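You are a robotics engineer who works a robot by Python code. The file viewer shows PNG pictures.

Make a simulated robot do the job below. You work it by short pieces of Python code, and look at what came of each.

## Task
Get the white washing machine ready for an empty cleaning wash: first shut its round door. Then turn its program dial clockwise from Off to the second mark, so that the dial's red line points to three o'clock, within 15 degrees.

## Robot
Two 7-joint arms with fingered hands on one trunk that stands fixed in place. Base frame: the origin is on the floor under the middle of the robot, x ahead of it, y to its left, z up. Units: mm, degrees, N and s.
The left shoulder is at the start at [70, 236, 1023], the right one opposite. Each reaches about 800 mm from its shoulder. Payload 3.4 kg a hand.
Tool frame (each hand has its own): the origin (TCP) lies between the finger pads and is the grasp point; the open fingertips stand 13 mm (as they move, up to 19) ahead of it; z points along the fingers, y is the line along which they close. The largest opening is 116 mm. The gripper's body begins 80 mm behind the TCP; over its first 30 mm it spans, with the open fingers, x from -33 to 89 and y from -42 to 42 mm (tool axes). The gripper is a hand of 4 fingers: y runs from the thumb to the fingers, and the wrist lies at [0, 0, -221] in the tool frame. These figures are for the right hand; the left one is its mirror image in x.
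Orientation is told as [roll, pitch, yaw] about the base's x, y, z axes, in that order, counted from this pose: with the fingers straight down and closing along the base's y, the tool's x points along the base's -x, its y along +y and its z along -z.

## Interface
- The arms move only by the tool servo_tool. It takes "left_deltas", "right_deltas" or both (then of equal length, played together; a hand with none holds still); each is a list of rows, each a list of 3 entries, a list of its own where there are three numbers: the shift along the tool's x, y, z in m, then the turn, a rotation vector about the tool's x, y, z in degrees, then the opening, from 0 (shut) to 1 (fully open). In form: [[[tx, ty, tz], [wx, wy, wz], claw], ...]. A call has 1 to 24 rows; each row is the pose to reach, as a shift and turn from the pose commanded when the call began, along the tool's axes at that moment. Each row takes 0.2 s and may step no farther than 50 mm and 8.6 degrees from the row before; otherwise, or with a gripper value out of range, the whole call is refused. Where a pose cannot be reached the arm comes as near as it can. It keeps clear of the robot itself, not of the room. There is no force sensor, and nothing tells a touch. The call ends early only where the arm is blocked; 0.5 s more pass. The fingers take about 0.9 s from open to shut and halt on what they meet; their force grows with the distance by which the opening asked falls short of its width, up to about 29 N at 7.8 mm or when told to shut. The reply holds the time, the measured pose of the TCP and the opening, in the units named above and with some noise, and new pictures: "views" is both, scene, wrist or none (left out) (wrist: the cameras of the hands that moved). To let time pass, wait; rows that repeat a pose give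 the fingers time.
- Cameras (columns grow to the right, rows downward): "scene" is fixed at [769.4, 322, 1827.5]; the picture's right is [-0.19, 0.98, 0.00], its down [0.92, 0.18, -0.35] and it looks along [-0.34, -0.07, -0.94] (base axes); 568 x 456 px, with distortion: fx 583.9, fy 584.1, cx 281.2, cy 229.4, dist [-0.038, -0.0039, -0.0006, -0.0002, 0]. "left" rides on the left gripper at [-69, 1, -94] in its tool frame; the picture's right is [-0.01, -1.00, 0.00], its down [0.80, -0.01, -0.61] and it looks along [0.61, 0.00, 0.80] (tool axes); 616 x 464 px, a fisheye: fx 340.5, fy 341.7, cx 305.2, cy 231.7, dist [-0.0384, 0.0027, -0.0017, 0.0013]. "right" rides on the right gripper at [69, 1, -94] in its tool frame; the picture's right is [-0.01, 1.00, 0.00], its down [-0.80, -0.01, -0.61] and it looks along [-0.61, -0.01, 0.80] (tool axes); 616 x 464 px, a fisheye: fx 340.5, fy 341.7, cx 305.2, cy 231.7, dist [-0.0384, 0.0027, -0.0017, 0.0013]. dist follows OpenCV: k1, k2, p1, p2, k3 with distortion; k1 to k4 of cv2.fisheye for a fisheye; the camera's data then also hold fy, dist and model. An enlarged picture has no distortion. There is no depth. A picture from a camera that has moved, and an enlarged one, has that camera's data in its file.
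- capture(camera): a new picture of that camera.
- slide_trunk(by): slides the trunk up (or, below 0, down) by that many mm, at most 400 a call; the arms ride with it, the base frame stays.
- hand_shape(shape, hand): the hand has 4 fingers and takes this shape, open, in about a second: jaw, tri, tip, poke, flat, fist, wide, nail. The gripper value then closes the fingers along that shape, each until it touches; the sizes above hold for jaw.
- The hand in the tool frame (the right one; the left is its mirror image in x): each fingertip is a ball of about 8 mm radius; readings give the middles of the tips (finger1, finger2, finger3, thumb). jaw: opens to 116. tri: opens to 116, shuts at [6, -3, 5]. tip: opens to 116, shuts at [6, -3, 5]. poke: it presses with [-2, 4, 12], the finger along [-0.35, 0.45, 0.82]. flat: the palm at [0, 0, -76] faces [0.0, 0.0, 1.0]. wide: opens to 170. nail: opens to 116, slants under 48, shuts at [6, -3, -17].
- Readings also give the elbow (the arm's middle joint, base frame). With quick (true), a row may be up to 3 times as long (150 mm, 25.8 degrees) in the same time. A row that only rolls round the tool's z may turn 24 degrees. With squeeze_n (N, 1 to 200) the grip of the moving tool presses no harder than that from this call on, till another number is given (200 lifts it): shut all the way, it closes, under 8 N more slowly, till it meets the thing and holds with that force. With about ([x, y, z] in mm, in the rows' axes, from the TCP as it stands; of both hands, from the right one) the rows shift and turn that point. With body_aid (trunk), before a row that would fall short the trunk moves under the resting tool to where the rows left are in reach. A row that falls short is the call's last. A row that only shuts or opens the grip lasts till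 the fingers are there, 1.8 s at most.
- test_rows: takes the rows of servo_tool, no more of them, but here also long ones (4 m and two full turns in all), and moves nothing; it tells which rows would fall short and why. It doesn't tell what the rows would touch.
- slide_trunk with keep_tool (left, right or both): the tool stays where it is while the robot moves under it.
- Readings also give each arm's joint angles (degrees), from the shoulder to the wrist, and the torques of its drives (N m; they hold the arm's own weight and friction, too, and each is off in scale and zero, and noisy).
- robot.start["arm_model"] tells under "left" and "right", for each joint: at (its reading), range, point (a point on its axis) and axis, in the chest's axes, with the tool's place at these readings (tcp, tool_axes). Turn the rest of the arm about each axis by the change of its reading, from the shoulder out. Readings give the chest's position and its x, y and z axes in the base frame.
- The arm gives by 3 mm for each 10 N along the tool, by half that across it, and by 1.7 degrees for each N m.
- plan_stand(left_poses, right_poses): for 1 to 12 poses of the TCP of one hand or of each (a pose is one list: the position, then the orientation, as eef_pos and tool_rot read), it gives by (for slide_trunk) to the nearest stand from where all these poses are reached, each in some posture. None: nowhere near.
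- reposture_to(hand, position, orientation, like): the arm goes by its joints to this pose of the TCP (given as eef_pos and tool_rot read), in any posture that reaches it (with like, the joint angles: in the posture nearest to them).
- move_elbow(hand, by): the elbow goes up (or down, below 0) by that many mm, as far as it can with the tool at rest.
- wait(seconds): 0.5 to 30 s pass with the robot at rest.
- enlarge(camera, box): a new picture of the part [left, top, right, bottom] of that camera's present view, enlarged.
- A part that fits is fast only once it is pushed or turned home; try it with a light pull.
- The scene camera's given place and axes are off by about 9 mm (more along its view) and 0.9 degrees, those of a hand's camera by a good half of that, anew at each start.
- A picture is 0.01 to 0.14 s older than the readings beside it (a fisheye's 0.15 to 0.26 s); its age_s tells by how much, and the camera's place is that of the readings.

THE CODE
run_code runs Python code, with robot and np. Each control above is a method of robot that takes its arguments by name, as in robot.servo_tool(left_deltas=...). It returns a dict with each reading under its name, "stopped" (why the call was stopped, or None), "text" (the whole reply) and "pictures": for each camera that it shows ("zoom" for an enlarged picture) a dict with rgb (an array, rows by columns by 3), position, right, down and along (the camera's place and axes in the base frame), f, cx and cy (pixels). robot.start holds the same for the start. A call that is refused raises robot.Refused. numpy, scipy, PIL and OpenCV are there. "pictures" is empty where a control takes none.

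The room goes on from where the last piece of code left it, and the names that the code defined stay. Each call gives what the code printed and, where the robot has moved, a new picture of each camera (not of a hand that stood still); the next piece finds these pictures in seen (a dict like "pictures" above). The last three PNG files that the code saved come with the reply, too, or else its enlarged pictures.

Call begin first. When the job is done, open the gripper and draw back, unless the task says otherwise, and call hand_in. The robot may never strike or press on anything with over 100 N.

Request:
begin()

```text
The code runs in /workdir/runs/start0.
clock: 0.0
left_eef_pos: [357.6, 443.1, 924.3]
left_tool_rot: [-0.1, 0.1, 0.0]
left_finger_gap: 115.9
left_shape: jaw
left_fingertips: [[-19.4, 66.2, 5.4], [18.6, 66.3, 5.6], [19.5, -66.1, 5.4], [-19.0, -66.5, 4.9]]
left_joint angles: [-15.9, 85.4, 41.7, 111.5, 95.5, -115.5, 110.5]
left_joint torques: [5.26, 9.13, 6.08, -0.44, 0.15, -0.14, -0.02]
left_elbow: [90.8, 506.8, 1012.4]
right_eef_pos: [433.5, 57.0, 926.2]
right_tool_rot: [-0.1, -0.1, 0.0]
right_finger_gap: 116.0
right_shape: jaw
right_fingertips: [[19.2, 65.5, 4.5], [-19.3, 65.4, 5.2], [-19.3, -66.2, 4.9], [18.8, -66.3, 4.7]]
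right_joint angles: [87.1, -0.6, -63.6, 79.5, 81.6, -115.3, -12.5]
right_joint torques: [12.06, -0.59, 4.71, 1.12, 0.01, 0.14, -0.15]
right_elbow: [343.4, -208.7, 1021.6]
trunk travel left (down, up): [-530.0, 410.0]
chest position: [2.4, 1.7, 1021.6]
chest axes: [[1.0, 0.0, -0.0023], [0.0, 1.0, -0.0019], [0.0023, 0.0019, 1.0]]
at 0 s; pictures: scene, right, left
```

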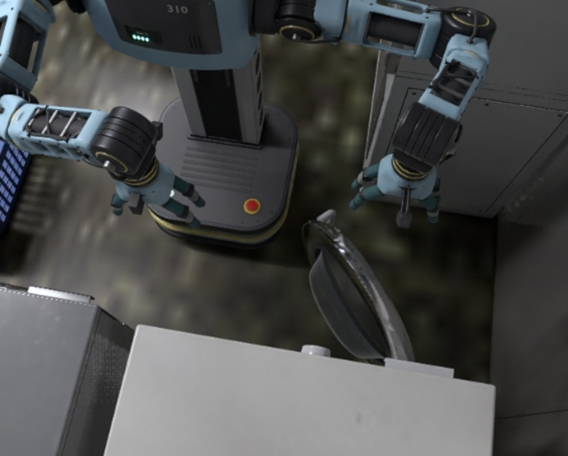

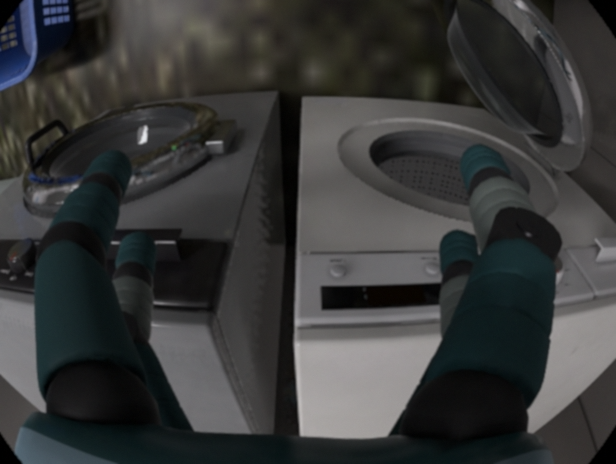

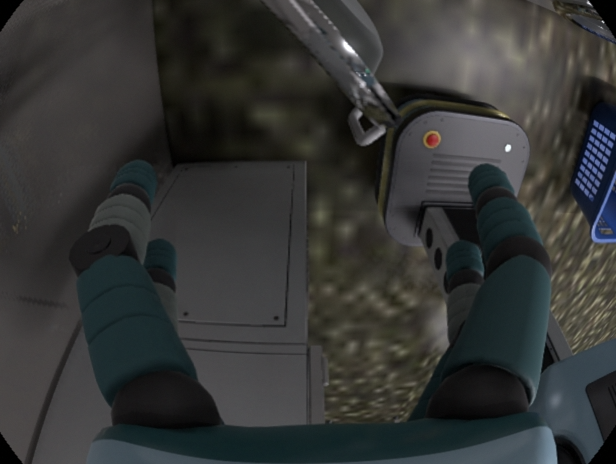

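```python
import json
s=robot.start
print(s.keys())
print(s['arm_model'])
for k,p in s['pictures'].items():
    print(k,{a:(b if a!='rgb' else b.shape) for a,b in p.items()})
z=robot.enlarge(camera='scene',box=[270,180,500,410])
print({a:(b if a!='rgb' else b.shape) for a,b in z['pictures']['zoom'].items()})
z2=robot.enlarge(camera='right',box=[290,0,616,340])
```

```text
dict_keys(['stopped', 'text', 'clock', 'left_eef_pos', 'left_tool_rot', 'left_finger_gap', 'left_shape', 'left_fingertips', 'left_joint angles', 'left_joint torques', 'left_elbow', 'right_eef_pos', 'right_tool_rot', 'right_finger_gap', 'right_shape', 'right_fingertips', 'right_joint angles', 'right_joint torques', 'right_elbow', 'trunk travel left (down, up)', 'chest position', 'chest axes', 'pictures', 'arm_model'])
{'left': {'at': [-15.94, 85.45, 41.72, 111.5, 95.52, -115.46, 110.47], 'range': [[-66.0, 170.0], [-23.0, 147.0], [-147.0, 147.0], [2.0, 144.0], [-164.0, 164.0], [-115.0, 115.0], [-172.0, 172.0]], 'point': [[67.6, 167.3, 0.6], [67.6, 234.2, 0.7], [65.8, 316.0, -5.4], [87.5, 508.4, -7.2], [178.3, 504.7, 37.3], [352.6, 439.3, 126.5], [352.8, 439.4, 71.5]], 'axis': [[0.0, -1.0, -0.0019], [0.9622, 0.0005, -0.2724], [0.0216, -0.997, 0.0745], [0.4376, -0.0575, -0.8973], [-0.8443, 0.3171, -0.4321], [-0.35, -0.9367, -0.0035], [-0.0035, -0.0024, 1.0]], 'slides': [False, False, False, False, False, False, False], 'tcp': [353.3, 439.8, -94.9], 'tool_axes': [[-1.0, 0.0003, -0.0035], [0.0003, 1.0, 0.0024], [0.0035, 0.0024, -1.0]]}, 'right': {'at': [87.11, -0.64, -63.64, 79.46, 81.59, -115.26, -12.52], 'range': [[-66.0, 170.0], [-23.0, 147.0], [-147.0, 147.0], [2.0, 144.0], [-164.0, 164.0], [-115.0, 115.0], [-172.0, 172.0]], 'point': [[67.6, -171.1, -0.1], [67.6, -238.0, -0.2], [149.6, -237.1, -4.1], [341.1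, -209.3, -0.6], [388.0, -128.0, 37.4], [428.0, 54.1, 126.1], [428.3, 54.2, 71.1]], 'axis': [[0.0, -1.0, -0.0019], [-0.0481, 0.0019, -0.9988], [0.9988, 0.0112, -0.0481], [0.0481, -0.4457, 0.8939], [0.1939, 0.8821, 0.4294], [0.9763, -0.2162, 0.0033], [0.0039, 0.0021, -1.0]], 'slides': [False, False, False, False, False, False, False], 'tcp': [428.9, 54.5, -95.4], 'tool_axes': [[-1.0, -0.0006, -0.0039], [-0.0006, 1.0, 0.0021], [0.0039, 0.0021, -1.0]]}}
scene {'position': array([ 769.4,  322. , 1827.5]), 'right': array([-0.1876,  0.9822,  0.    ]), 'down': array([ 0.9198,  0.1757, -0.3509]), 'along': array([-0.3447, -0.0658, -0.9364]), 'f': 583.9, 'cx': 281.2, 'cy': 229.4, 'fy': 584.1, 'dist': array([-0.038 , -0.0039, -0.0006, -0.0002,  0.    ]), 'model': 'radial', 'age_s': 0.111, 'rgb': (456, 568, 3)}
right {'position': array([ 364.6,   58.6, 1020.7]), 'right': array([ 0.0081,  1.    , -0.0019]), 'down': array([ 0.795 , -0.0053,  0.6065]), 'along': array([ 0.6065, -0.0065, -0.7951]), 'f': 340.5, 'cx': 305.2, 'cy': 231.7, 'fy': 341.7, 'dist': array([-0.0384,  0.0027, -0.0017,  0.0013]), 'model': 'fisheye', 'age_s': 0.228, 'rgb': (464, 616, 3)}
left {'position': array([ 426. ,  445.3, 1018.8]), 'right': array([ 0.0092, -1.    ,  0.0015]), 'down': array([-0.7941, -0.0063,  0.6077]), 'along': array([-0.6077, -0.0068, -0.7941]), 'f': 340.5, 'cx': 305.2, 'cy': 231.7, 'fy': 341.7, 'dist': array([-0.0384,  0.0027, -0.0017,  0.0013]), 'model': 'fisheye', 'age_s': 0.177, 'rgb': (464, 616, 3)}
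{'position': array([ 769.4,  322. , 1827.5]), 'right': array([-0.1876,  0.9822,  0.    ]), 'down': array([ 0.9198,  0.1757, -0.3509]), 'along': array([-0.3447, -0.0658, -0.9364]), 'f': 1140.2, 'cx': 79.0, 'cy': 96.8, 'age_s': 0.111, 'rgb': (453, 568, 3)}
at 0 s; pictures: 002_zoom.png, 003_zoom.png
```

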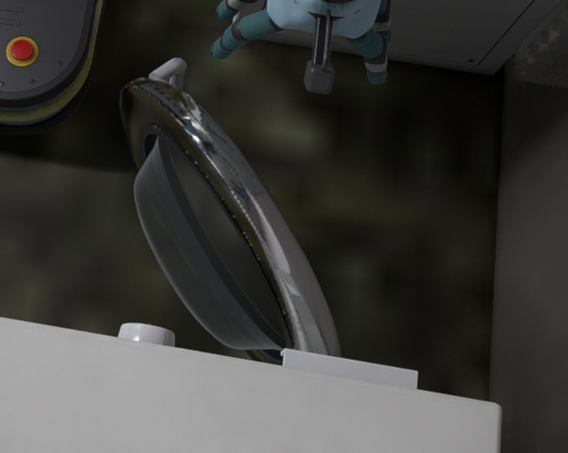

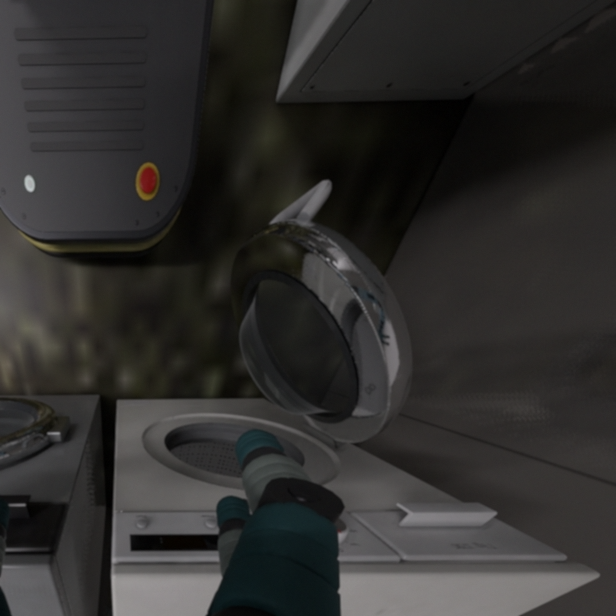

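```python
import cv2
from scipy.spatial.transform import Rotation as Rot
from PIL import Image
np.set_printoptions(precision=1,suppress=True,linewidth=150)
def ray(p,u,v):
    fx=p['f'];fy=p.get('fy',fx)
    K=np.array([[fx,0,p['cx']],[0,fy,p['cy']],[0,0,1.]])
    m=p.get('model')
    if m=='fisheye':
        x=(u-p['cx'])/fx;y=(v-p['cy'])/fy
        td=np.hypot(x,y);k=p['dist'];t=td
        for i in range(30):
            t=td/(1+k[0]*t**2+k[1]*t**4+k[2]*t**6+k[3]*t**8)
        s=np.sin(t)/max(td,1e-9)
        d=np.array([x*s,y*s,np.cos(t)])
    elif m=='radial':
        q=cv2.undistortPoints(np.array([[[u,v]]],float),K,np.array(p['dist']))[0,0]
        d=np.array([q[0],q[1],1])
    else:
        d=np.array([(u-p['cx'])/fx,(v-p['cy'])/fy,1])
    w=d[0]*p['right']+d[1]*p['down']+d[2]*p['along']
    return np.array(p['position'],float),w/np.linalg.norm(w)
def proj(p,X):
    X=np.atleast_2d(np.array(X,float))-p['position']
    c=np.stack([X@p['right'],X@p['down'],X@p['along']],1)
    fx=p['f'];fy=p.get('fy',fx);m=p.get('model')
    if m=='fisheye':
        r=np.hypot(c[:,0],c[:,1]);t=np.arctan2(r,c[:,2]);k=p['dist']
        td=t*(1+k[0]*t**2+k[1]*t**4+k[2]*t**6+k[3]*t**8)
        x=c[:,0]/r*td;y=c[:,1]/r*td
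    else:
        x=c[:,0]/c[:,2];y=c[:,1]/c[:,2]
        if m=='radial':
            k=p['dist'];r2=x*x+y*y;g=1+k[0]*r2+k[1]*r2*r2
            x,y=x*g+2*k[2]*x*y+k[3]*(r2+2*x*x),y*g+k[2]*(r2+2*y*y)+2*k[3]*x*y
    return np.stack([x*fx+p['cx'],y*fy+p['cy']],1)
def tri(*obs):
    A=np.zeros((3,3));b=np.zeros(3);rs=[]
    for p,u,v in obs:
        o,d=ray(p,u,v);M=np.eye(3)-np.outer(d,d);A+=M;b+=M@o;rs.append((o,M))
    X=np.linalg.solve(A,b)
    return X,np.array([np.linalg.norm(M@(X-o)) for o,M in rs])
def hit(p,u,v,n,c):
    o,d=ray(p,u,v);n=np.array(n,float);return o+d*((c-o@n)/(d@n))
S0=s['pictures']['scene'];R0=s['pictures']['right'];L0=s['pictures']['left']
ZS=z['pictures']['zoom'];ZR=z2['pictures']['zoom']
print('top corner right',tri((S0,137,325),(R0,297,329)))
print('top corner left',tri((S0,495,386),(ZR,600,573)))
print('drawer handle',tri((ZS,282,350),(ZR,398,504)),tri((ZS,417,371),(ZR,497,513)))
print('door handle',tri((ZS,180,62),(ZR,326,185),(L0,354,118)))
print('estop',tri((S0,252,206),(ZR,148,180),(L0,432,139)))
print('floor corner',hit(R0,303,97,[0,0,1],0))
print('cabinet corner floor',hit(L0,306,162,[0,0,1],0),hit(ZR,277,101,[0,0,1],0),hit(ZR,470,98,[0,0,1],0))
print('wall floor',hit(S0,497,220,[0,0,1],0),hit(S0,490,380,[0,0,1],0))
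def up(p,name,f=2,box=None):
    im=Image.fromarray(p['rgb'])
    if box: im=im.crop(box)
    im=im.resize((int(im.width*f),int(im.height*f)),Image.LANCZOS)
    a=np.array(im).astype(float)/255
    Image.fromarray((a**0.7*255).astype(np.uint8)).save(name)
up(S0,'a.png');up(R0,'b.png');up(L0,'c.png')
```

```text
top corner right (array([621.9,  45.2, 833. ]), array([3.5, 3.5]))
top corner left (array([614.6, 647.3, 850.8]), array([1.8, 1.8]))
drawer handle (array([586.5, 478. , 749.4]), array([2.3, 2.3])) (array([586.2, 597.6, 771.2]), array([2.4, 2.4]))
door handle (array([223.4, 353.4, 485.1]), array([19.2,  9.9, 28.3]))
estop (array([133.1, 117.1, 245.7]), array([4.5, 3.2, 2.5]))
floor corner [630.7  47.8   0. ]
cabinet corner floor [-64.7 436.6   0. ] [-50.9 440.1   0. ] [-50.8 899.8  -0. ]
wall floor [-73.4 904.    0. ] [461.5 916.    0. ]
at 0 s; pictures: a.png, b.png, c.png
```

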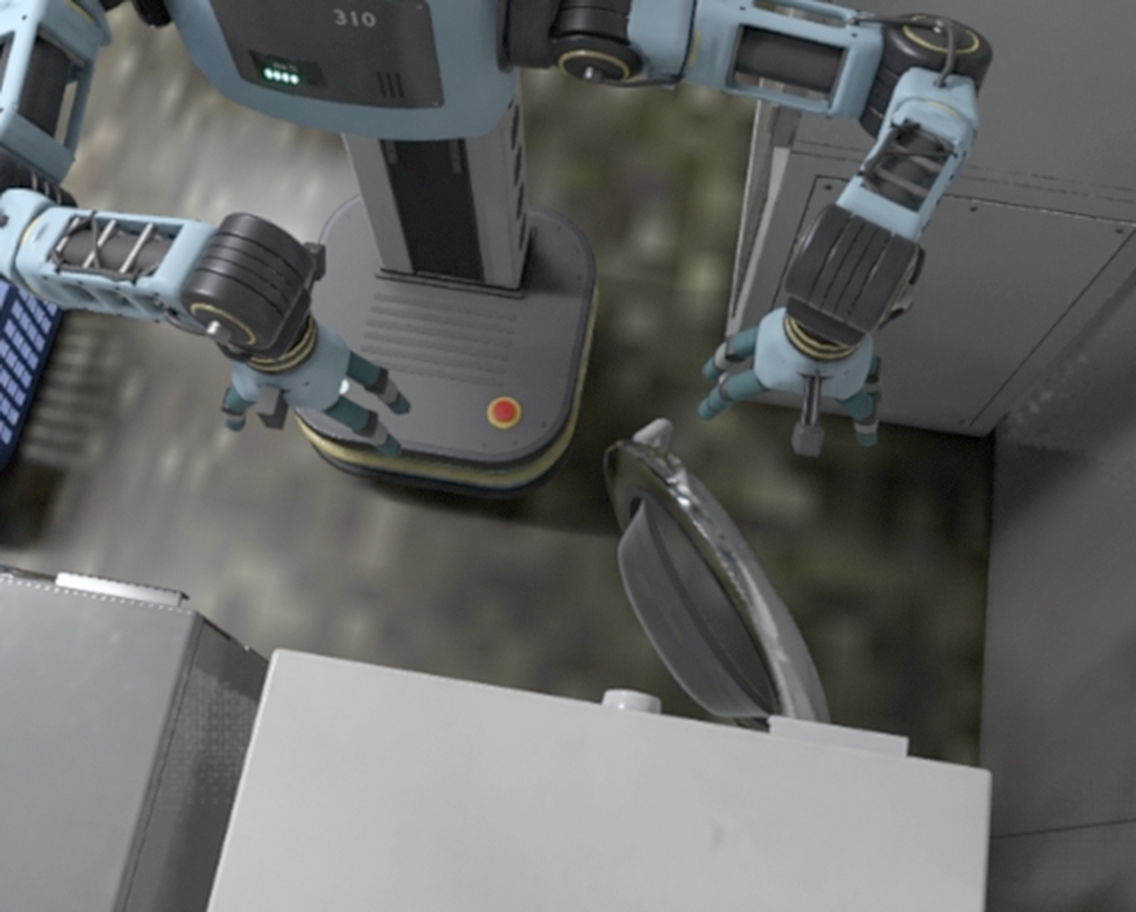

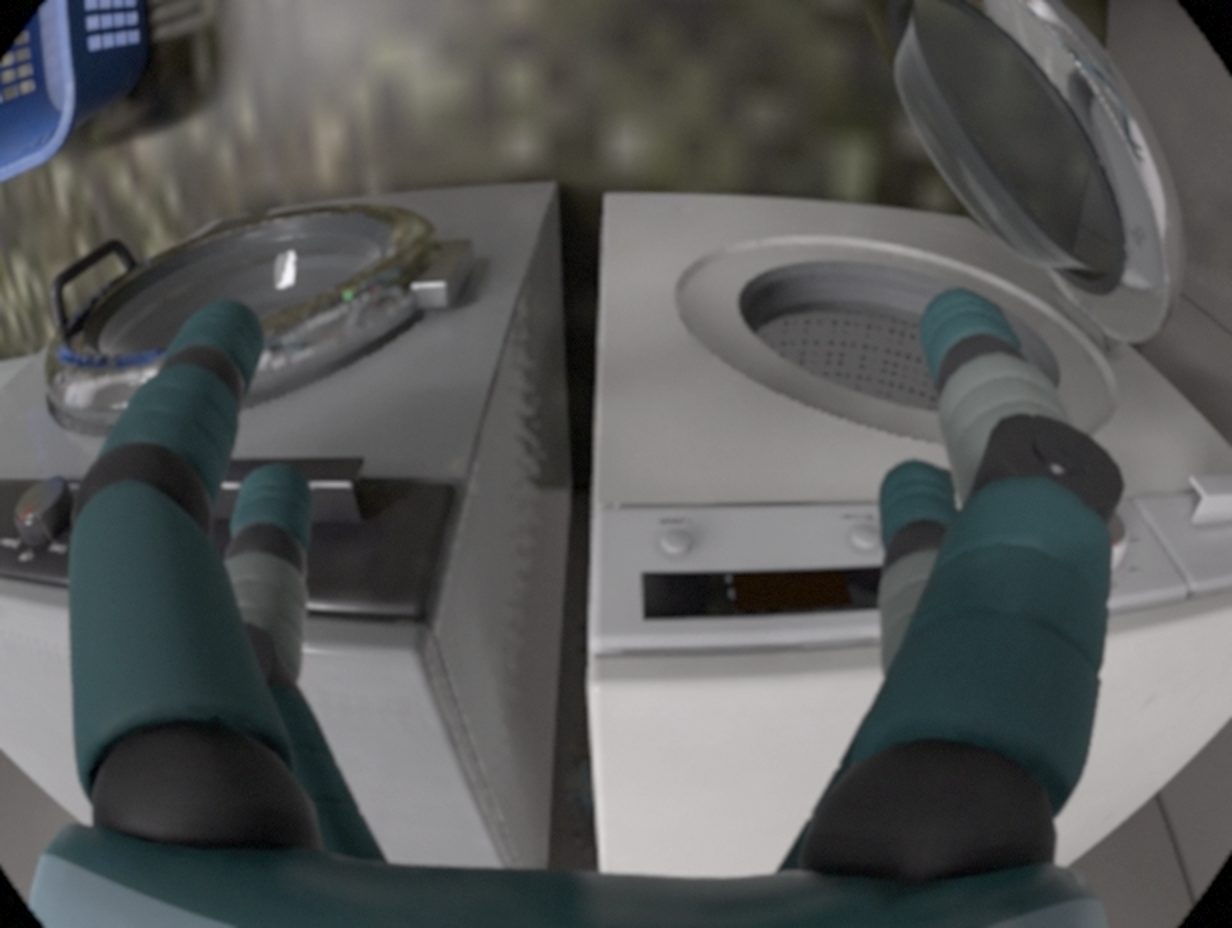

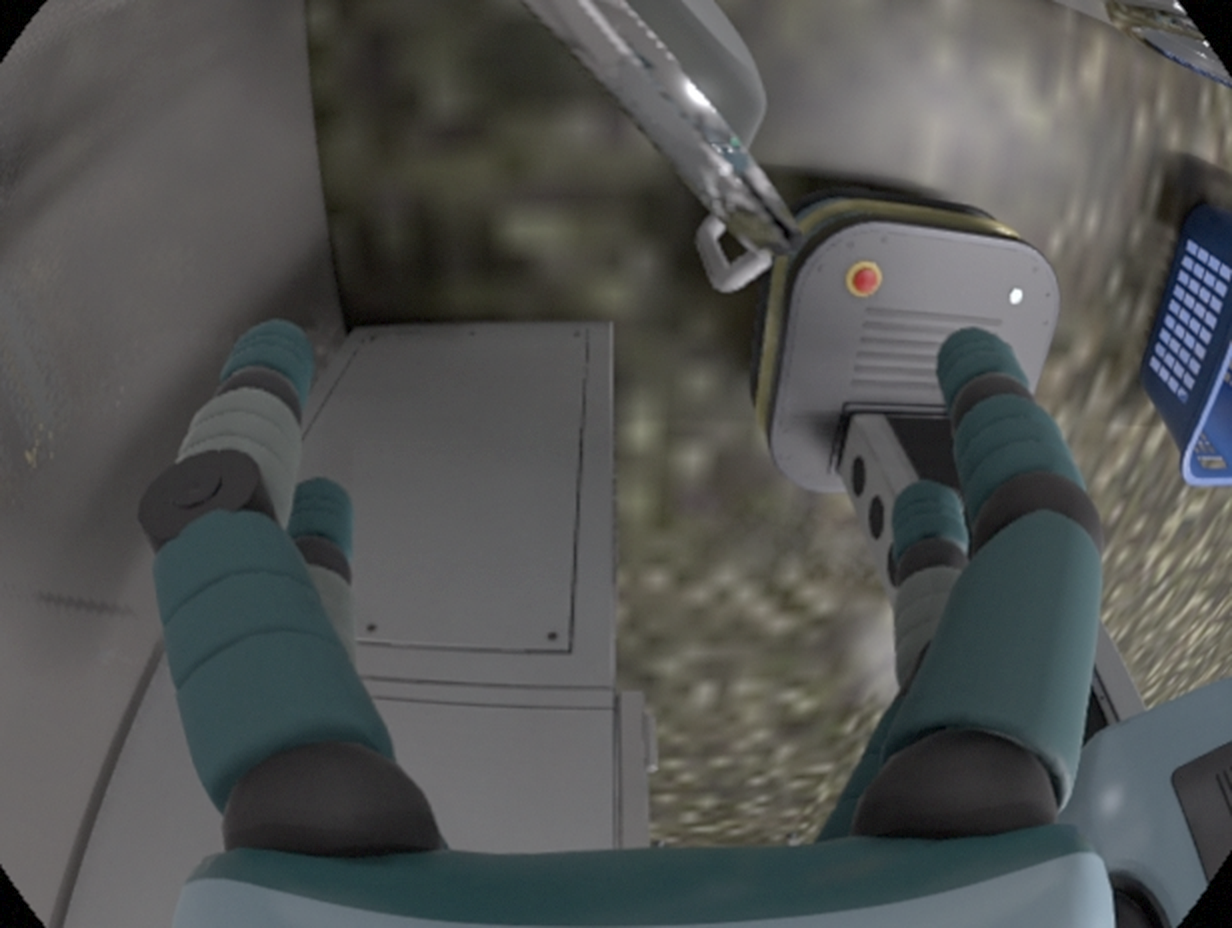

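```python
from scipy.optimize import least_squares
for uv in [(678,295),(700,260),(780,236),(880,242),(760,372),(860,418),(930,440),(1116,390),(1090,340),(1100,425)]:
    print(uv,hit(R0,uv[0]/2-.25,uv[1]/2-.25,[1,0,0],620))
pts=np.array([hit(R0,u/2-.25,v/2-.25,[1,0,0],620) for u,v in [(678,295),(700,260),(780,236),(880,242),(760,372),(860,418),(930,440),(1116,390),(1090,340),(1100,425)]])
r=least_squares(lambda q:np.hypot(pts[:,1]-q[0],pts[:,2]-q[1])-q[2],[347,450,220]);print(r.x,r.fun)
print('panel',hit(R0,298,252,[1,0,0],620),hit(R0,337,270,[1,0,0],612),hit(R0,432,268,[1,0,0],612))
print('dial',tri((ZS,147,330),(ZR,340,530)))
print('handle top',tri((ZS,180,62),(ZR,326,185),(L0,363,142)))
print('handle bot',tri((ZR,326,185),(L0,351,118)))
for cam,box in [('left',[250,0,420,170]),('right',[430,0,616,186])]:
    globals()['Z_'+cam]=robot.enlarge(camera=cam,box=box)['pictures']['zoom']
```

```text
(678, 295) [620.  119.1 422.8]
(700, 260) [620.  151.7 323.8]
(780, 236) [620.  263.8 225.4]
(880, 242) [620.  401.7 219.1]
(760, 372) [620.  170.6 570.5]
(860, 418) [620.  233.9 633.5]
(930, 440) [620.  280.9 660.1]
(1116, 390) [620.  538.4 574. ]
(1090, 340) [620.  580.1 467.6]
(1100, 425) [620.  469.2 635.5]
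[351.6 438.9 229.3] [ 3.7  1.4  1.5 -3.9 -5.6 -1.9  2.9  1.2  0.9 -0.3]
panel [620.   47.7 724.1] [612.   89.5 762.8] [612.  195.8 763.3]
dial (array([595.5, 353.6, 797.4]), array([3.3, 3.3]))
handle top (array([215.6, 346.2, 502.9]), array([3.5, 2.4, 1.7]))
handle bot (array([225. , 364.7, 461.3]), array([18., 18.]))
at 0 s; pictures: 004_zoom.png, 005_zoom.png
```

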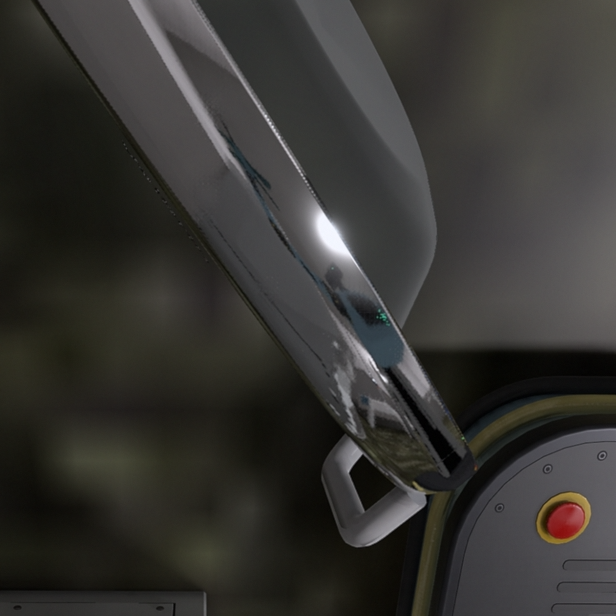

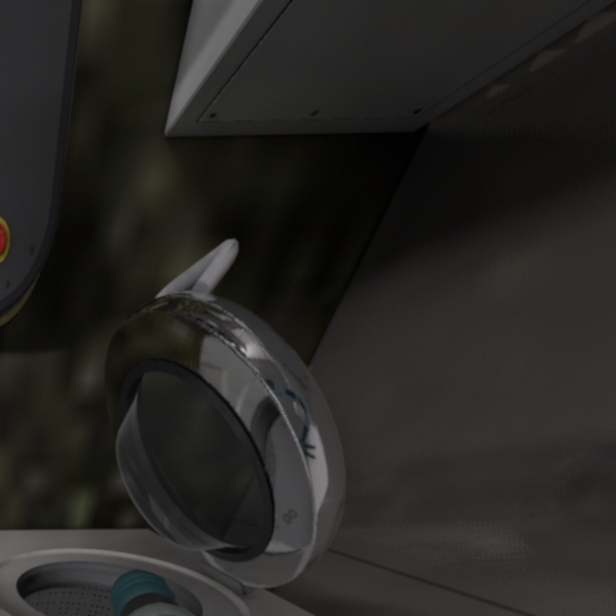

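```python
HINGE=np.array([600.,590.]);ZC=440;RD=230;YC=350
def door_pt(th,r,zz,t):
    # r: along door from hinge; t: outward from the hinge plane
    a=np.radians(th);u=np.array([-np.sin(a),-np.cos(a)]);n=np.array([-np.cos(a),np.sin(a)])
    q=HINGE+u*r+n*t
    return np.array([q[0],q[1],zz])
def ring(th,t,R=RD):
    return np.array([door_pt(th,HINGE[1]-YC+R*np.cos(b),ZC+R*np.sin(b),t) for b in np.linspace(0,2*np.pi,90)])
def overlay(p,curves,name=None,f=1):
    im=np.ascontiguousarray(((p['rgb']/255.)**0.7*255).astype(np.uint8))
    im=cv2.resize(im,None,fx=f,fy=f,interpolation=cv2.INTER_CUBIC)
    cols=[(255,0,0),(0,255,0),(0,128,255),(255,255,0),(255,0,255)]
    for i,c in enumerate(curves):
        for u,v in proj(p,c):
            if abs(u)<5000 and abs(v)<5000: cv2.circle(im,(int((u+.5)*f),int((v+.5)*f)),1,cols[i%5],-1)
    if name: Image.fromarray(im).save(name)
    return im
th=52
cs=[ring(th,-15),ring(th,30)]
overlay(ZS,cs,'a.png');overlay(Z_left,cs,'b.png');overlay(Z_right,cs,'c.png')
```

```text
at 0 s; pictures: a.png, b.png, c.png
```

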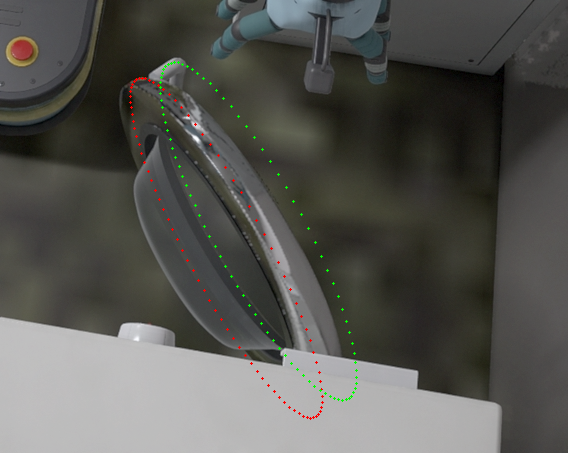

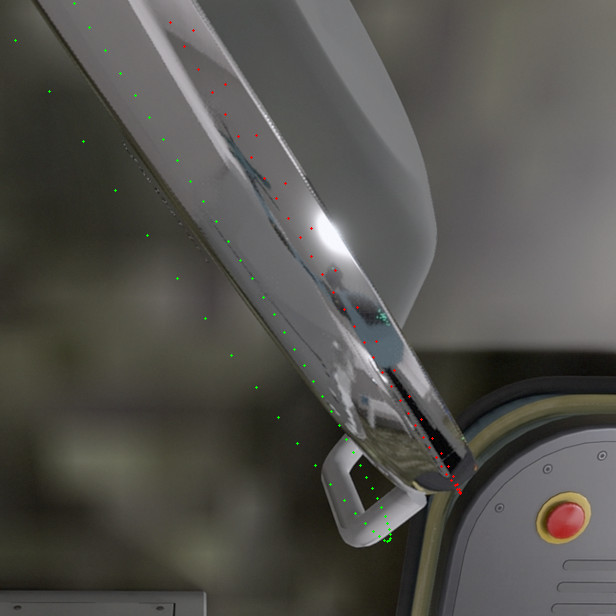

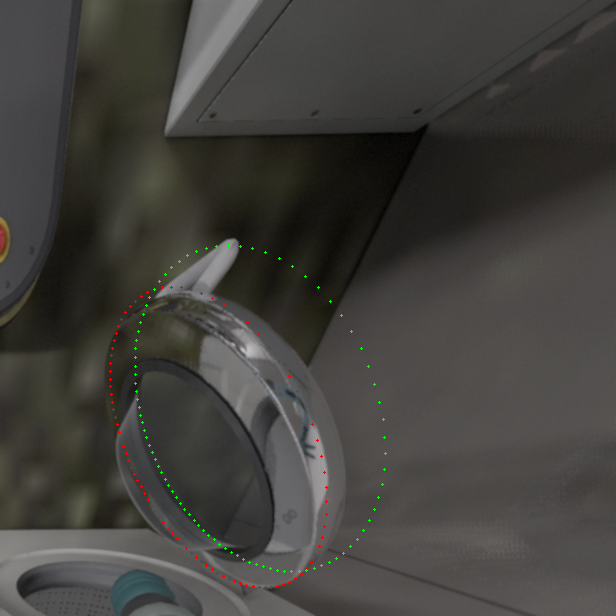

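```python
RZ0=np.diag([-1.,1,-1])
def RM(rpy): return Rot.from_euler('xyz',rpy,degrees=True).as_matrix()@RZ0
def RPY(R): return Rot.from_matrix(R@RZ0.T).as_euler('xyz',degrees=True)
last=dict(robot.start)
CMD={h:(np.array(last[h+'_eef_pos'],float),RM(last[h+'_tool_rot'])) for h in('left','right')}
GRIP={'left':1.0,'right':1.0}
def upd(r):
    for k,v in r.items():
        if k!='pictures': last[k]=v
    return r
def meas(h): return np.array(last[h+'_eef_pos'],float),RM(last[h+'_tool_rot'])
def sync(h): CMD[h]=meas(h)
def show(h):
    print(h,'pos',np.array(last[h+'_eef_pos']),'rot',np.array(last[h+'_tool_rot']),'gap',last[h+'_finger_gap'],'err',meas(h)[0]-CMD[h][0],'elbow',np.array(last[h+'_elbow']))
    print('   q',np.array(last[h+'_joint angles']),'tau',last[h+'_joint torques'],'chest z',last['chest position'][2],'stopped',last.get('stopped'))
def interp(a,b,step=30,rstep=6):
    (p0,R0_),(p1,R1)=a,b
    w=Rot.from_matrix(R0_.T@R1).as_rotvec()
    n=int(max(1,np.ceil(np.linalg.norm(p1-p0)/step),np.ceil(np.degrees(np.linalg.norm(w))/rstep)))
    return [(p0+(p1-p0)*i/n,R0_@Rot.from_rotvec(w*i/n).as_matrix()) for i in range(1,n+1)]
def mkrows(h,poses,g=None):
    p0,R0_=CMD[h];g=GRIP[h] if g is None else g
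    return [[(R0_.T@(p-p0)/1000).tolist(),np.degrees(Rot.from_matrix(R0_.T@R).as_rotvec()).tolist(),float(g)] for p,R in poses]
def play(h,poses,g=None,**kw):
    r=None
    for i in range(0,len(poses),24):
        ch=poses[i:i+24]
        r=upd(robot.servo_tool(**{h+'_deltas':mkrows(h,ch,g)},**kw))
        CMD[h]=ch[-1]
        if g is not None: GRIP[h]=g
        if r['stopped']:
            print('STOPPED',r['text']);sync(h);break
    show(h)
    return r
def go(h,p,rpy=None,g=None,step=30,rstep=6,**kw):
    R=CMD[h][1] if rpy is None else (RM(rpy) if np.ndim(rpy)==1 else rpy)
    return play(h,interp(CMD[h],(np.array(p,float),R),step,rstep),g,**kw)
def test(h,poses):
    r=robot.test_rows(**{h+'_deltas':mkrows(h,poses)});print(r['text']);return r
def pushpose(th,t=20,r=378,zz=578):
    f=np.clip(th/52,0,1.2)
    return door_pt(th,r,zz,t),np.array([0,-70+15*f,-25*f-5*(1-f)])
P=[pushpose(52,80)]+[pushpose(a) for a in (52,40,30,20,10,0)]
for p,o in P: print(p,o)
print(robot.plan_stand(left_poses=[list(map(float,p))+list(map(float,o)) for p,o in P])['text'])
test('left',[(np.array([280,450,850.]),RM([0,-55,-25]))]+[(p,RM(o)) for p,o in P])
test('right',[(np.array([400,0,926.]),RM([0,-20,35]))])
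```

```text
[252.9 420.3 578. ] [  0. -55. -25.]
[289.8 373.  578. ] [  0. -55. -25.]
[341.7 313.3 578. ] [  0.  -58.5 -20.4]
[393.7 272.6 578. ] [  0.  -61.3 -16.5]
[451.9 241.6 578. ] [  0.  -64.2 -12.7]
[514.7 221.2 578. ] [  0.  -67.1  -8.8]
[580. 212. 578.] [  0. -70.  -5.]
by: -100.0
every row is in reach
left fingertips at the last pose, as now bent (base frame): [[596.0, 276.0, 595.0], [583.0, 278.0, 560.0], [572.0, 146.0, 559.0], [585.0, 145.0, 595.0]]
every row is in reach
right fingertips at the last pose, as now bent (base frame): [[348.0, 45.0, 914.0], [377.0, 65.0, 927.0], [453.0, -43.0, 927.0], [423.0, -63.0, 914.0]]
at 0 s; pictures: scene
```

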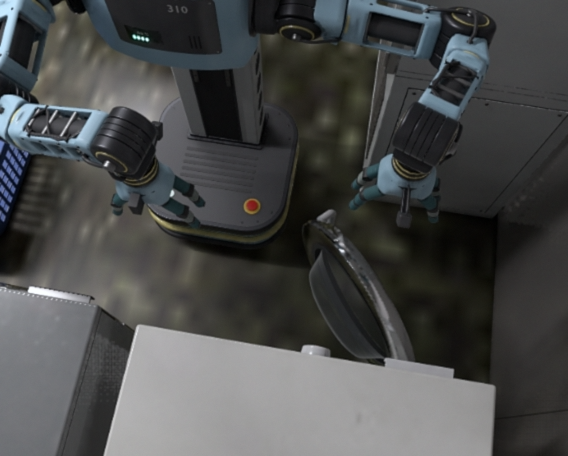

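```python
go('right',[400,-10,926],[0,-20,40])
go('left',[350,470,880],[0,-50,-20])
```

```text
right pos [400.6  -7.8 925.8] rot [  0.1 -19.9  39.9] gap 116.0 err [ 0.6  2.2 -0.2] elbow [ 319.6 -348.2 1038.1]
   q [ 92.9  29.6 -70.7 118.8  87.1 -93.9 -41.1] tau [10.56, 0.25, 5.44, -0.62, -0.14, 0.26, -0.09] chest z 1018.6 stopped None
STOPPED clock: 4.9
left_eef_pos: [353.4, 459.2, 896.4]
left_tool_rot: [-2.3, -31.5, -11.5]
left_finger_gap: 115.9
left_shape: jaw
left_fingertips: [[-19.4, 66.2, 5.4], [18.6, 66.3, 5.6], [19.5, -66.1, 5.4], [-19.0, -66.5, 4.9]]
left_joint angles: [-28.5, 52.1, 66.0, 126.5, 84.0, -101.5, 82.9]
left_joint torques: [1.72, 6.38, 5.51, 1.26, 0.21, 0.26, -0.04]
left_elbow: [9.9, 470.0, 885.5]
right_eef_pos: [400.9, -8.7, 925.4]
right_tool_rot: [0.1, -19.7, 39.8]
right_finger_gap: 116.0
right_shape: jaw
right_fingertips: [[19.2, 65.5, 4.5], [-19.3, 65.4, 5.2], [-19.3, -66.2, 4.9], [18.8, -66.3, 4.7]]
right_joint angles: [92.6, 29.7, -71.0, 119.2, 86.7, -93.6, -41.0]
right_joint torques: [10.45, -0.74, 5.03, -0.45, -0.21, 0.29, -0.1]
right_elbow: [320.8, -347.0, 1040.8]
left joints allow a turn about the tool's z of: [250.0, -90.0]
trunk travel left (down, up): [-529.0, 411.0]
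chest position: [2.9, 1.0, 1022.5]
chest axes: [[1.0, -0.0002, -0.0031], [0.0002, 1.0, -0.0012], [0.0031, 0.0012, 1.0]]
stopped in row 8 (left hand): the arm was blocked; the commanded pose is now the measured one
left pos [353.4 459.2 896.4] rot [ -2.3 -31.5 -11.5] gap 115.9 err [0. 0. 0.] elbow [  9.9 470.  885.5]
   q [ -28.5   52.1   66.   126.5   84.  -101.5   82.9] tau [1.72, 6.38, 5.51, 1.26, 0.21, 0.26, -0.04] chest z 1022.5 stopped stopped in row 8 (left hand): the arm was blocked; the commanded pose is now the measured one
at 5 s; pictures: scene, right, left
```

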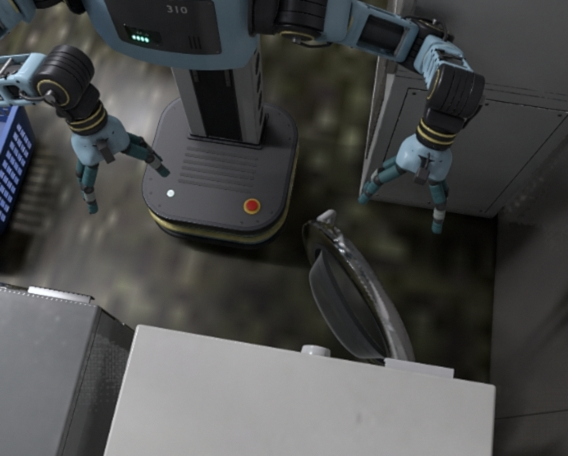

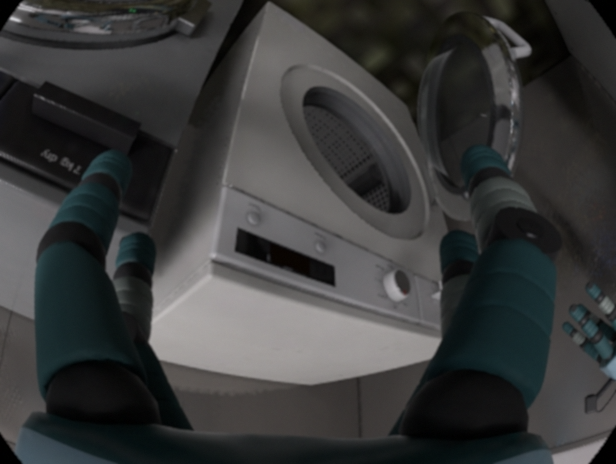

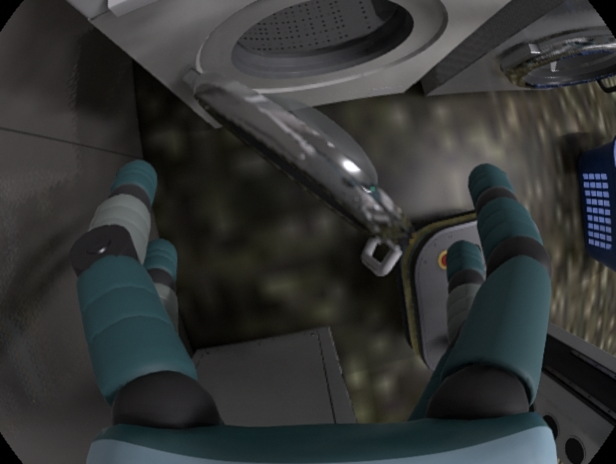

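```python
AM=robot.start['arm_model']
def fk(h,q,chest=None):
    m=AM[h];R=np.eye(3);t=np.zeros(3);pts=[]
    for i in range(7):
        a=np.array(m['axis'][i]);a=a/np.linalg.norm(a);p=np.array(m['point'][i])
        pts.append(R@p+t)
        Ri=Rot.from_rotvec(a*np.radians(q[i]-m['at'][i])).as_matrix()
        t=t+R@(p-Ri@p);R=R@Ri
    c=np.array(last['chest position'],float) if chest is None else np.array(chest,float)
    C=np.array(last['chest axes']).T
    T=np.array(m['tool_axes']).T
    return C@(R@np.array(m['tcp'])+t)+c, C@R@T, np.array([C@x+c for x in pts])
for h in('left','right'):
    p,R,pts=fk(h,last[h+'_joint angles']);print(p,RPY(R),last[h+'_eef_pos'],pts[3],last[h+'_elbow'])
def ik(h,p,R,q0,chest=None,extra=None,w=0.02):
    rg=np.array(AM[h]['range']);q0=np.clip(q0,rg[:,0]+.1,rg[:,1]-.1)
    def f(q):
        a,B,pts=fk(h,q,chest)
        e=[*(a-p),*(np.degrees(Rot.from_matrix(R.T@B).as_rotvec())*4),*(w*(q-q0))]
        if extra: e+=list(extra(q,pts))
        return e
    r=least_squares(f,q0,bounds=(rg[:,0],rg[:,1]))
    return r.x,np.linalg.norm(r.fun[:6]),fk(h,r.x,chest)[2]
robot.enlarge(camera='scene',box=[340,0,568,180])
```

```text
[351.4 458.2 898.7] [ -2.1 -31.5 -11.5] [353.4, 459.2, 896.4] [ 10.5 467.2 887.9] [9.9, 470.0, 885.5]
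[398.3 -10.3 926.6] [  0.1 -20.   39.9] [400.9, -8.7, 925.4] [ 320.7 -349.1 1042.8] [320.8, -347.0, 1040.8]
at 5 s; pictures: 013_zoom.png
```

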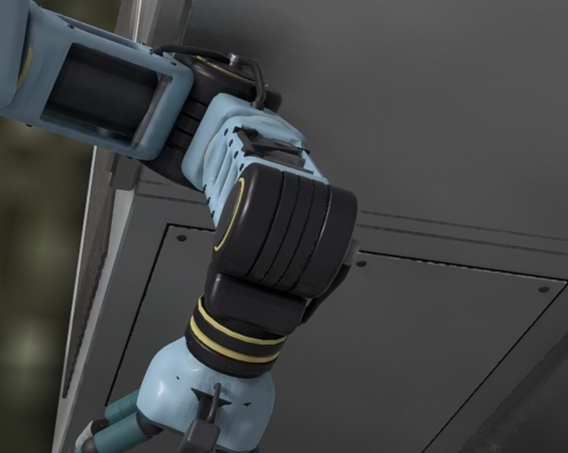

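```python
go('left',[385,459,900],[0,-28,-10],step=15)
go('left',[450,459,900],[0,-28,-10],step=20)
```

```text
left pos [384.1 458.3 902.1] rot [  0.1 -27.7 -10. ] gap 115.9 err [-0.9 -0.7  2.1] elbow [ 35.  488.  923.5]
   q [-27.4  61.8  59.3 122.9  81.7 -98.6  89.9] tau [3.52, 9.0, 5.34, 0.95, 0.14, 0.28, 0.04] chest z 1022.9 stopped None
left pos [450.7 458.6 901. ] rot [  0.1 -27.7 -10. ] gap 115.9 err [ 0.7 -0.4  1. ] elbow [ 71.3 508.4 975.8]
   q [-24.5  76.7  46.7 111.4  84.6 -86.6  92.3] tau [5.46, 8.66, 6.29, 0.71, 0.05, 0.3, 0.0] chest z 1022.9 stopped None
at 8 s; pictures: scene, left
```

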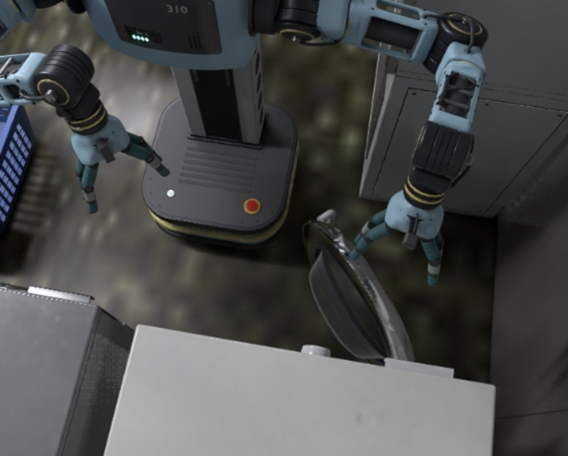

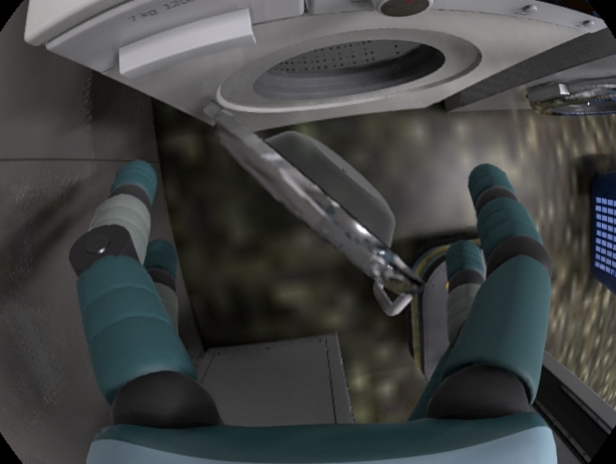

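```python
LA=seen['left']
def jac(h,q,chest):
    p,R,pts=fk(h,q,chest);J=np.zeros((6,7))
    for i in range(7):
        d=np.array(q,float);d[i]+=0.01
        p2,R2,_=fk(h,d,chest)
        J[:3,i]=(p2-p)/0.01;J[3:,i]=np.degrees(Rot.from_matrix(R2@R.T).as_rotvec())/0.01*4
    return p,R,J,pts
def sim(h,q,keys,chest=None,verbose=True):
    q=np.array(q,float);rg=np.array(AM[h]['range']);p,R,pts=fk(h,q,chest);a=(p,R);mn=1e9
    for k in keys:
        for pt,Rt in interp(a,k,20,4):
            for it in range(3):
                p,R,J,pts=jac(h,q,chest)
                e=np.r_[pt-p,np.degrees(Rot.from_matrix(Rt@R.T).as_rotvec())*4]
                free=np.ones(7,bool)
                for _ in range(3):
                    dq=np.zeros(7);Jf=J[:,free];dq[free]=Jf.T@np.linalg.solve(Jf@Jf.T+0.01*np.eye(6),e)
                    bad=((q+dq<rg[:,0]-.5)|(q+dq>rg[:,1]+.5))&free
                    if not bad.any():break
                    free&=~bad
                q=np.clip(q+dq,rg[:,0],rg[:,1])
            mn=min(mn,pts[3][0])
        a=k
        p,R,pts=fk(h,q,chest)
        if verbose: print(k[0],RPY(k[1]),'q',q,'elbow',pts[3],'err %.0f'%np.linalg.norm(p-k[0]),'minx %.0f'%mn)
    return q
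q=sim('left',robot.start['left_joint angles'],[(np.array([353.4,459.2,896.4]),RM([-2.3,-31.5,-11.5])),(np.array([385,459,900.]),RM([0,-28,-10])),(np.array([450,459,900.]),RM([0,-28,-10]))])
def elbowrange(h,p,R,cz):
    ch=np.array([2.5,1,cz]);out=[]
    for tgt in ([-300,500,cz-100],[70,800,cz-100],[100,800,cz+200],[500,500,cz],[100,400,cz-500]):
        q,e,pts=ik(h,p,R,last[h+'_joint angles'],ch,extra=lambda q,pts:0.02*(pts[3]-np.array(tgt)),w=0.001)
        out.append((pts[3].round(),round(e)))
    return out
for cz in(1022,):
  for pit in(-15,-30,-45):
    print('--',cz,pit)
    sim('left',last['left_joint angles'],[(np.array([400,540,740.]),RM([0,pit,-20])),(door_pt(52,330,610,70),RM([0,pit,-20])),(door_pt(52,330,610,20),RM([0,pit,-20])),(door_pt(25,330,610,20),RM([0,pit-10,-10]))],[2.5,1,cz])
```

```text
[353.4 459.2 896.4] [ -2.3 -31.5 -11.5] q [ -18.2   48.8   60.3  126.    79.3 -107.6   81.5] elbow [ 33.2 457.9 865.4] err 0 minx 33
[385. 459. 900.] [  0. -28. -10.] q [ -16.3   57.8   52.3  122.3   77.2 -104.2   88. ] elbow [ 51.4 479.2 896.9] err 0 minx 33
[450. 459. 900.] [  0. -28. -10.] q [-10.6  71.9  36.3 111.   80.3 -91.2  91. ] elbow [ 80.2 500.9 951.3] err 0 minx 33
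-- 1022 -15
[400. 540. 740.] [  0. -15. -20.] q [-32.5  70.   36.   95.4  80.2 -79.9  63.1] elbow [ 47.8 498.  944.2] err 0 minx 47
[296.9 442.  610. ] [  0. -15. -20.] q [-50.3  45.2  31.9 118.   58.7 -67.2  68.7] elbow [-54.3 439.9 887.1] err 0 minx -54
[327.6 402.6 610. ] [  0. -15. -20.] q [-42.2  49.1  22.  119.7  53.8 -68.5  78.6] elbow [-25.  448.9 877.6] err 0 minx -54
[442.4 299.4 610. ] [  0. -25. -10.] q [-10.3  40.3  -7.5 114.8  32.6 -69.9 101.9] elbow [ 60.3 409.5 809.7] err 0 minx -54
-- 1022 -30
[400. 540. 740.] [ -0. -30. -20.] q [-32.   55.1  44.   98.6  79.5 -75.6  53.4] elbow [ 13.3 470.9 892.4] err 0 minx 13
[296.9 442.  610. ] [ -0. -30. -20.] q [-49.2  28.4  37.6 117.   64.9 -60.3  48.5] elbow [-90.8 380.8 853.2] err 0 minx -91
[327.6 402.6 610. ] [ -0. -30. -20.] q [-44.2  29.5  30.2 120.3  56.4 -60.7  58.1] elbow [-73.2 382.4 839.4] err 0 minx -91
[442.4 299.4 610. ] [  0. -40. -10.] q [-22.5  18.1   7.8 118.   26.1 -56.9  80.3] elbow [ -2.4 324.  772.3] err 0 minx -91
-- 1022 -45
[400. 540. 740.] [  0. -45. -20.] q [-29.9  43.1  48.4  98.3  84.6 -70.7  40.9] elbow [ -5.5 437.9 852.4] err 0 minx -5
[296.9 442.  610. ] [  0. -45. -20.] q [-44.9  15.4  42.6 111.4  78.5 -58.4  25. ] elbow [-97.4 326.6 824.1] err 0 minx -97
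[327.6 402.6 610. ] [  0. -45. -20.] q [-42.4  14.6  36.1 116.   69.6 -55.7  33.3] elbow [-88.2 320.4 814.1] err 0 minx -97
[442.4 299.4 610. ] [ -0. -55. -10.] q [-26.3  -0.5  17.9 115.4  39.7 -42.9  49.3] elbow [-26.4 241.8 764.8] err 0 minx -97
at 8 s; pictures: none, as the robot has not moved
```

```python
ch=[2.5,1,1022]
for pit,yaw in((-15,-50),(-30,-60),(-45,-65),(-30,-85)):
    print('--',pit,yaw)
    p=np.array([400,560,740.]);R=RM([0,pit,yaw])
    q=sim('left',last['left_joint angles'],[(p,R)],ch)
    q,e,pts=ik('left',p,R,q,ch,extra=lambda q,pts:0.02*(pts[3]-np.array([250,480,1100])),w=0.001)
    print('raised',q,e,pts[3])
    sim('left',q,[(door_pt(52,330,610,70),R),(door_pt(52,330,610,20),R),(door_pt(25,330,610,20),RM([0,pit-10,yaw+25])),(door_pt(0,330,610,20),RM([0,pit-20,yaw+45]))],ch)
```

```text
-- -15 -50
[400. 560. 740.] [  0. -15. -50.] q [-28.9  79.8  26.6  81.2  95.2 -79.5  25. ] elbow [ 75.3 506.7 978.7] err 0 minx 59
raised [-66.   85.5  55.8  81.1 103.7 -73.2  23.9] 0.13185583485243674 [  78.6  509.8 1008.6]
[296.9 442.  610. ] [  0. -15. -50.] q [-66.   64.9  36.3 111.8  79.8 -55.1  40.2] elbow [-12.5 490.1 960.3] err 0 minx -13
[327.6 402.6 610. ] [  0. -15. -50.] q [-61.3  74.7  28.2 113.7  77.9 -50.6  52.2] elbow [ 30.3 502.6 971.7] err 0 minx -13
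[442.4 299.4 610. ] [  0. -25. -25.] q [-65.7 126.6  14.2 111.8  36.  -15.4 160.7] elbow [ 235.3  450.5 1066.6] err 0 minx -13
[580. 260. 610.] [  0. -35.  -5.] q [-65.7 135.5  23.4  99.8  60.2 -15.9 160.7] elbow [ 266.   418.7 1082.1] err 67 minx -13
-- -30 -60
[400. 560. 740.] [  0. -30. -60.] q [-14.5  76.3  15.7  68.1 107.4 -83.9   2.3] elbow [ 82.5 502.8 960. ] err 0 minx 51
raised [-66.   88.1  49.5  68.1 126.9 -73.7  -3.1] 0.14909888555821985 [  89.5  509.3 1010.6]
[296.9 442.  610. ] [  0. -30. -60.] q [-65.9  64.3  35.2 101.  106.4 -52.4   5.5] elbow [-15.3 488.8 958.6] err 0 minx -15
[327.6 402.6 610. ] [  0. -30. -60.] q [-63.   71.5  28.9 104.7 105.  -45.6  14.6] elbow [ 15.8 499.  966.5] err 0 minx -15
[442.4 299.4 610. ] [  0. -40. -35.] q [-66.  132.2   0.7 109.3 113.3  23.5  75. ] elbow [ 249.7  437.7 1071. ] err 4 minx -15
[580. 260. 610.] [ -0. -50. -15.] q [-66.  132.2  16.5 105.7 157.7  20.5  49.8] elbow [ 254.5  432.4 1074.4] err 72 minx -15
-- -45 -65
[400. 560. 740.] [ -0. -45. -65.] q [ 10.9  68.8   1.8  48.  109.4 -96.9 -13.3] elbow [116.9 490.5 931.3] err 0 minx 47
raised [ 105.2   80.1 -144.2   48.   164.   -82.   -29. ] 0.05946752933001343 [ 137.8  501.7 1016.7]
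[296.9 442.  610. ] [ -0. -45. -65.] q [  98.7   99.9 -147.    86.1  154.4  -51.7  -34.2] elbow [ 42.4 507.3 993.8] err 2 minx 40
[327.6 402.6 610. ] [ -0. -45. -65.] q [  97.7   94.9 -147.    91.4  156.3  -44.2  -30.6] elbow [ 65.6 509.1 997.5] err 0 minx 40
[442.4 299.4 610. ] [  0. -55. -40.] q [ -8.1  74.2 -35.1 101.4 154.3 -12.  -12.4] elbow [ 80.6 494.  929.8] err 0 minx 40
[580. 260. 610.] [  0. -65. -20.] q [ 16.1  50.3 -48.   85.8 149.7   6.6  -6.5] elbow [141.6 432.3 844.2] err 0 minx 40
-- -30 -85
[400. 560. 740.] [  0. -30. -85.] q [-62.5 109.9  19.2  49.8 154.9 -81.8 -38. ] elbow [ 173.1  489.2 1045.5] err 0 minx 60
raised [-59.9 113.9   8.4  49.8 164.  -80.5 -41.5] 0.02779951809785704 [ 183.5  483.6 1055.5]
[296.9 442.  610. ] [  0. -30. -85.] q [-30.  102.2 -26.4  91.9 151.6 -44.7 -37.3] elbow [ 115.   505.2 1048.9] err 0 minx 115
[327.6 402.6 610. ] [  0. -30. -85.] q [-43.4  99.3  -6.   95.  140.  -43.5 -23.5] elbow [ 119.1  505.6 1032.7] err 0 minx 115
[442.4 299.4 610. ] [  0. -40. -60.] q [-64.5 112.5  15.4 103.8 161.3 -16.1  -6.5] elbow [ 182.8  485.  1045.6] err 23 minx 115
[580. 260. 610.] [  0. -50. -40.] q [-64.5 132.6  18.5  96.6  24.    6.4 166.3] elbow [ 254.8  430.5 1080.4] err 75 minx 115
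at 8 s; pictures: none, as the robot has not moved
```

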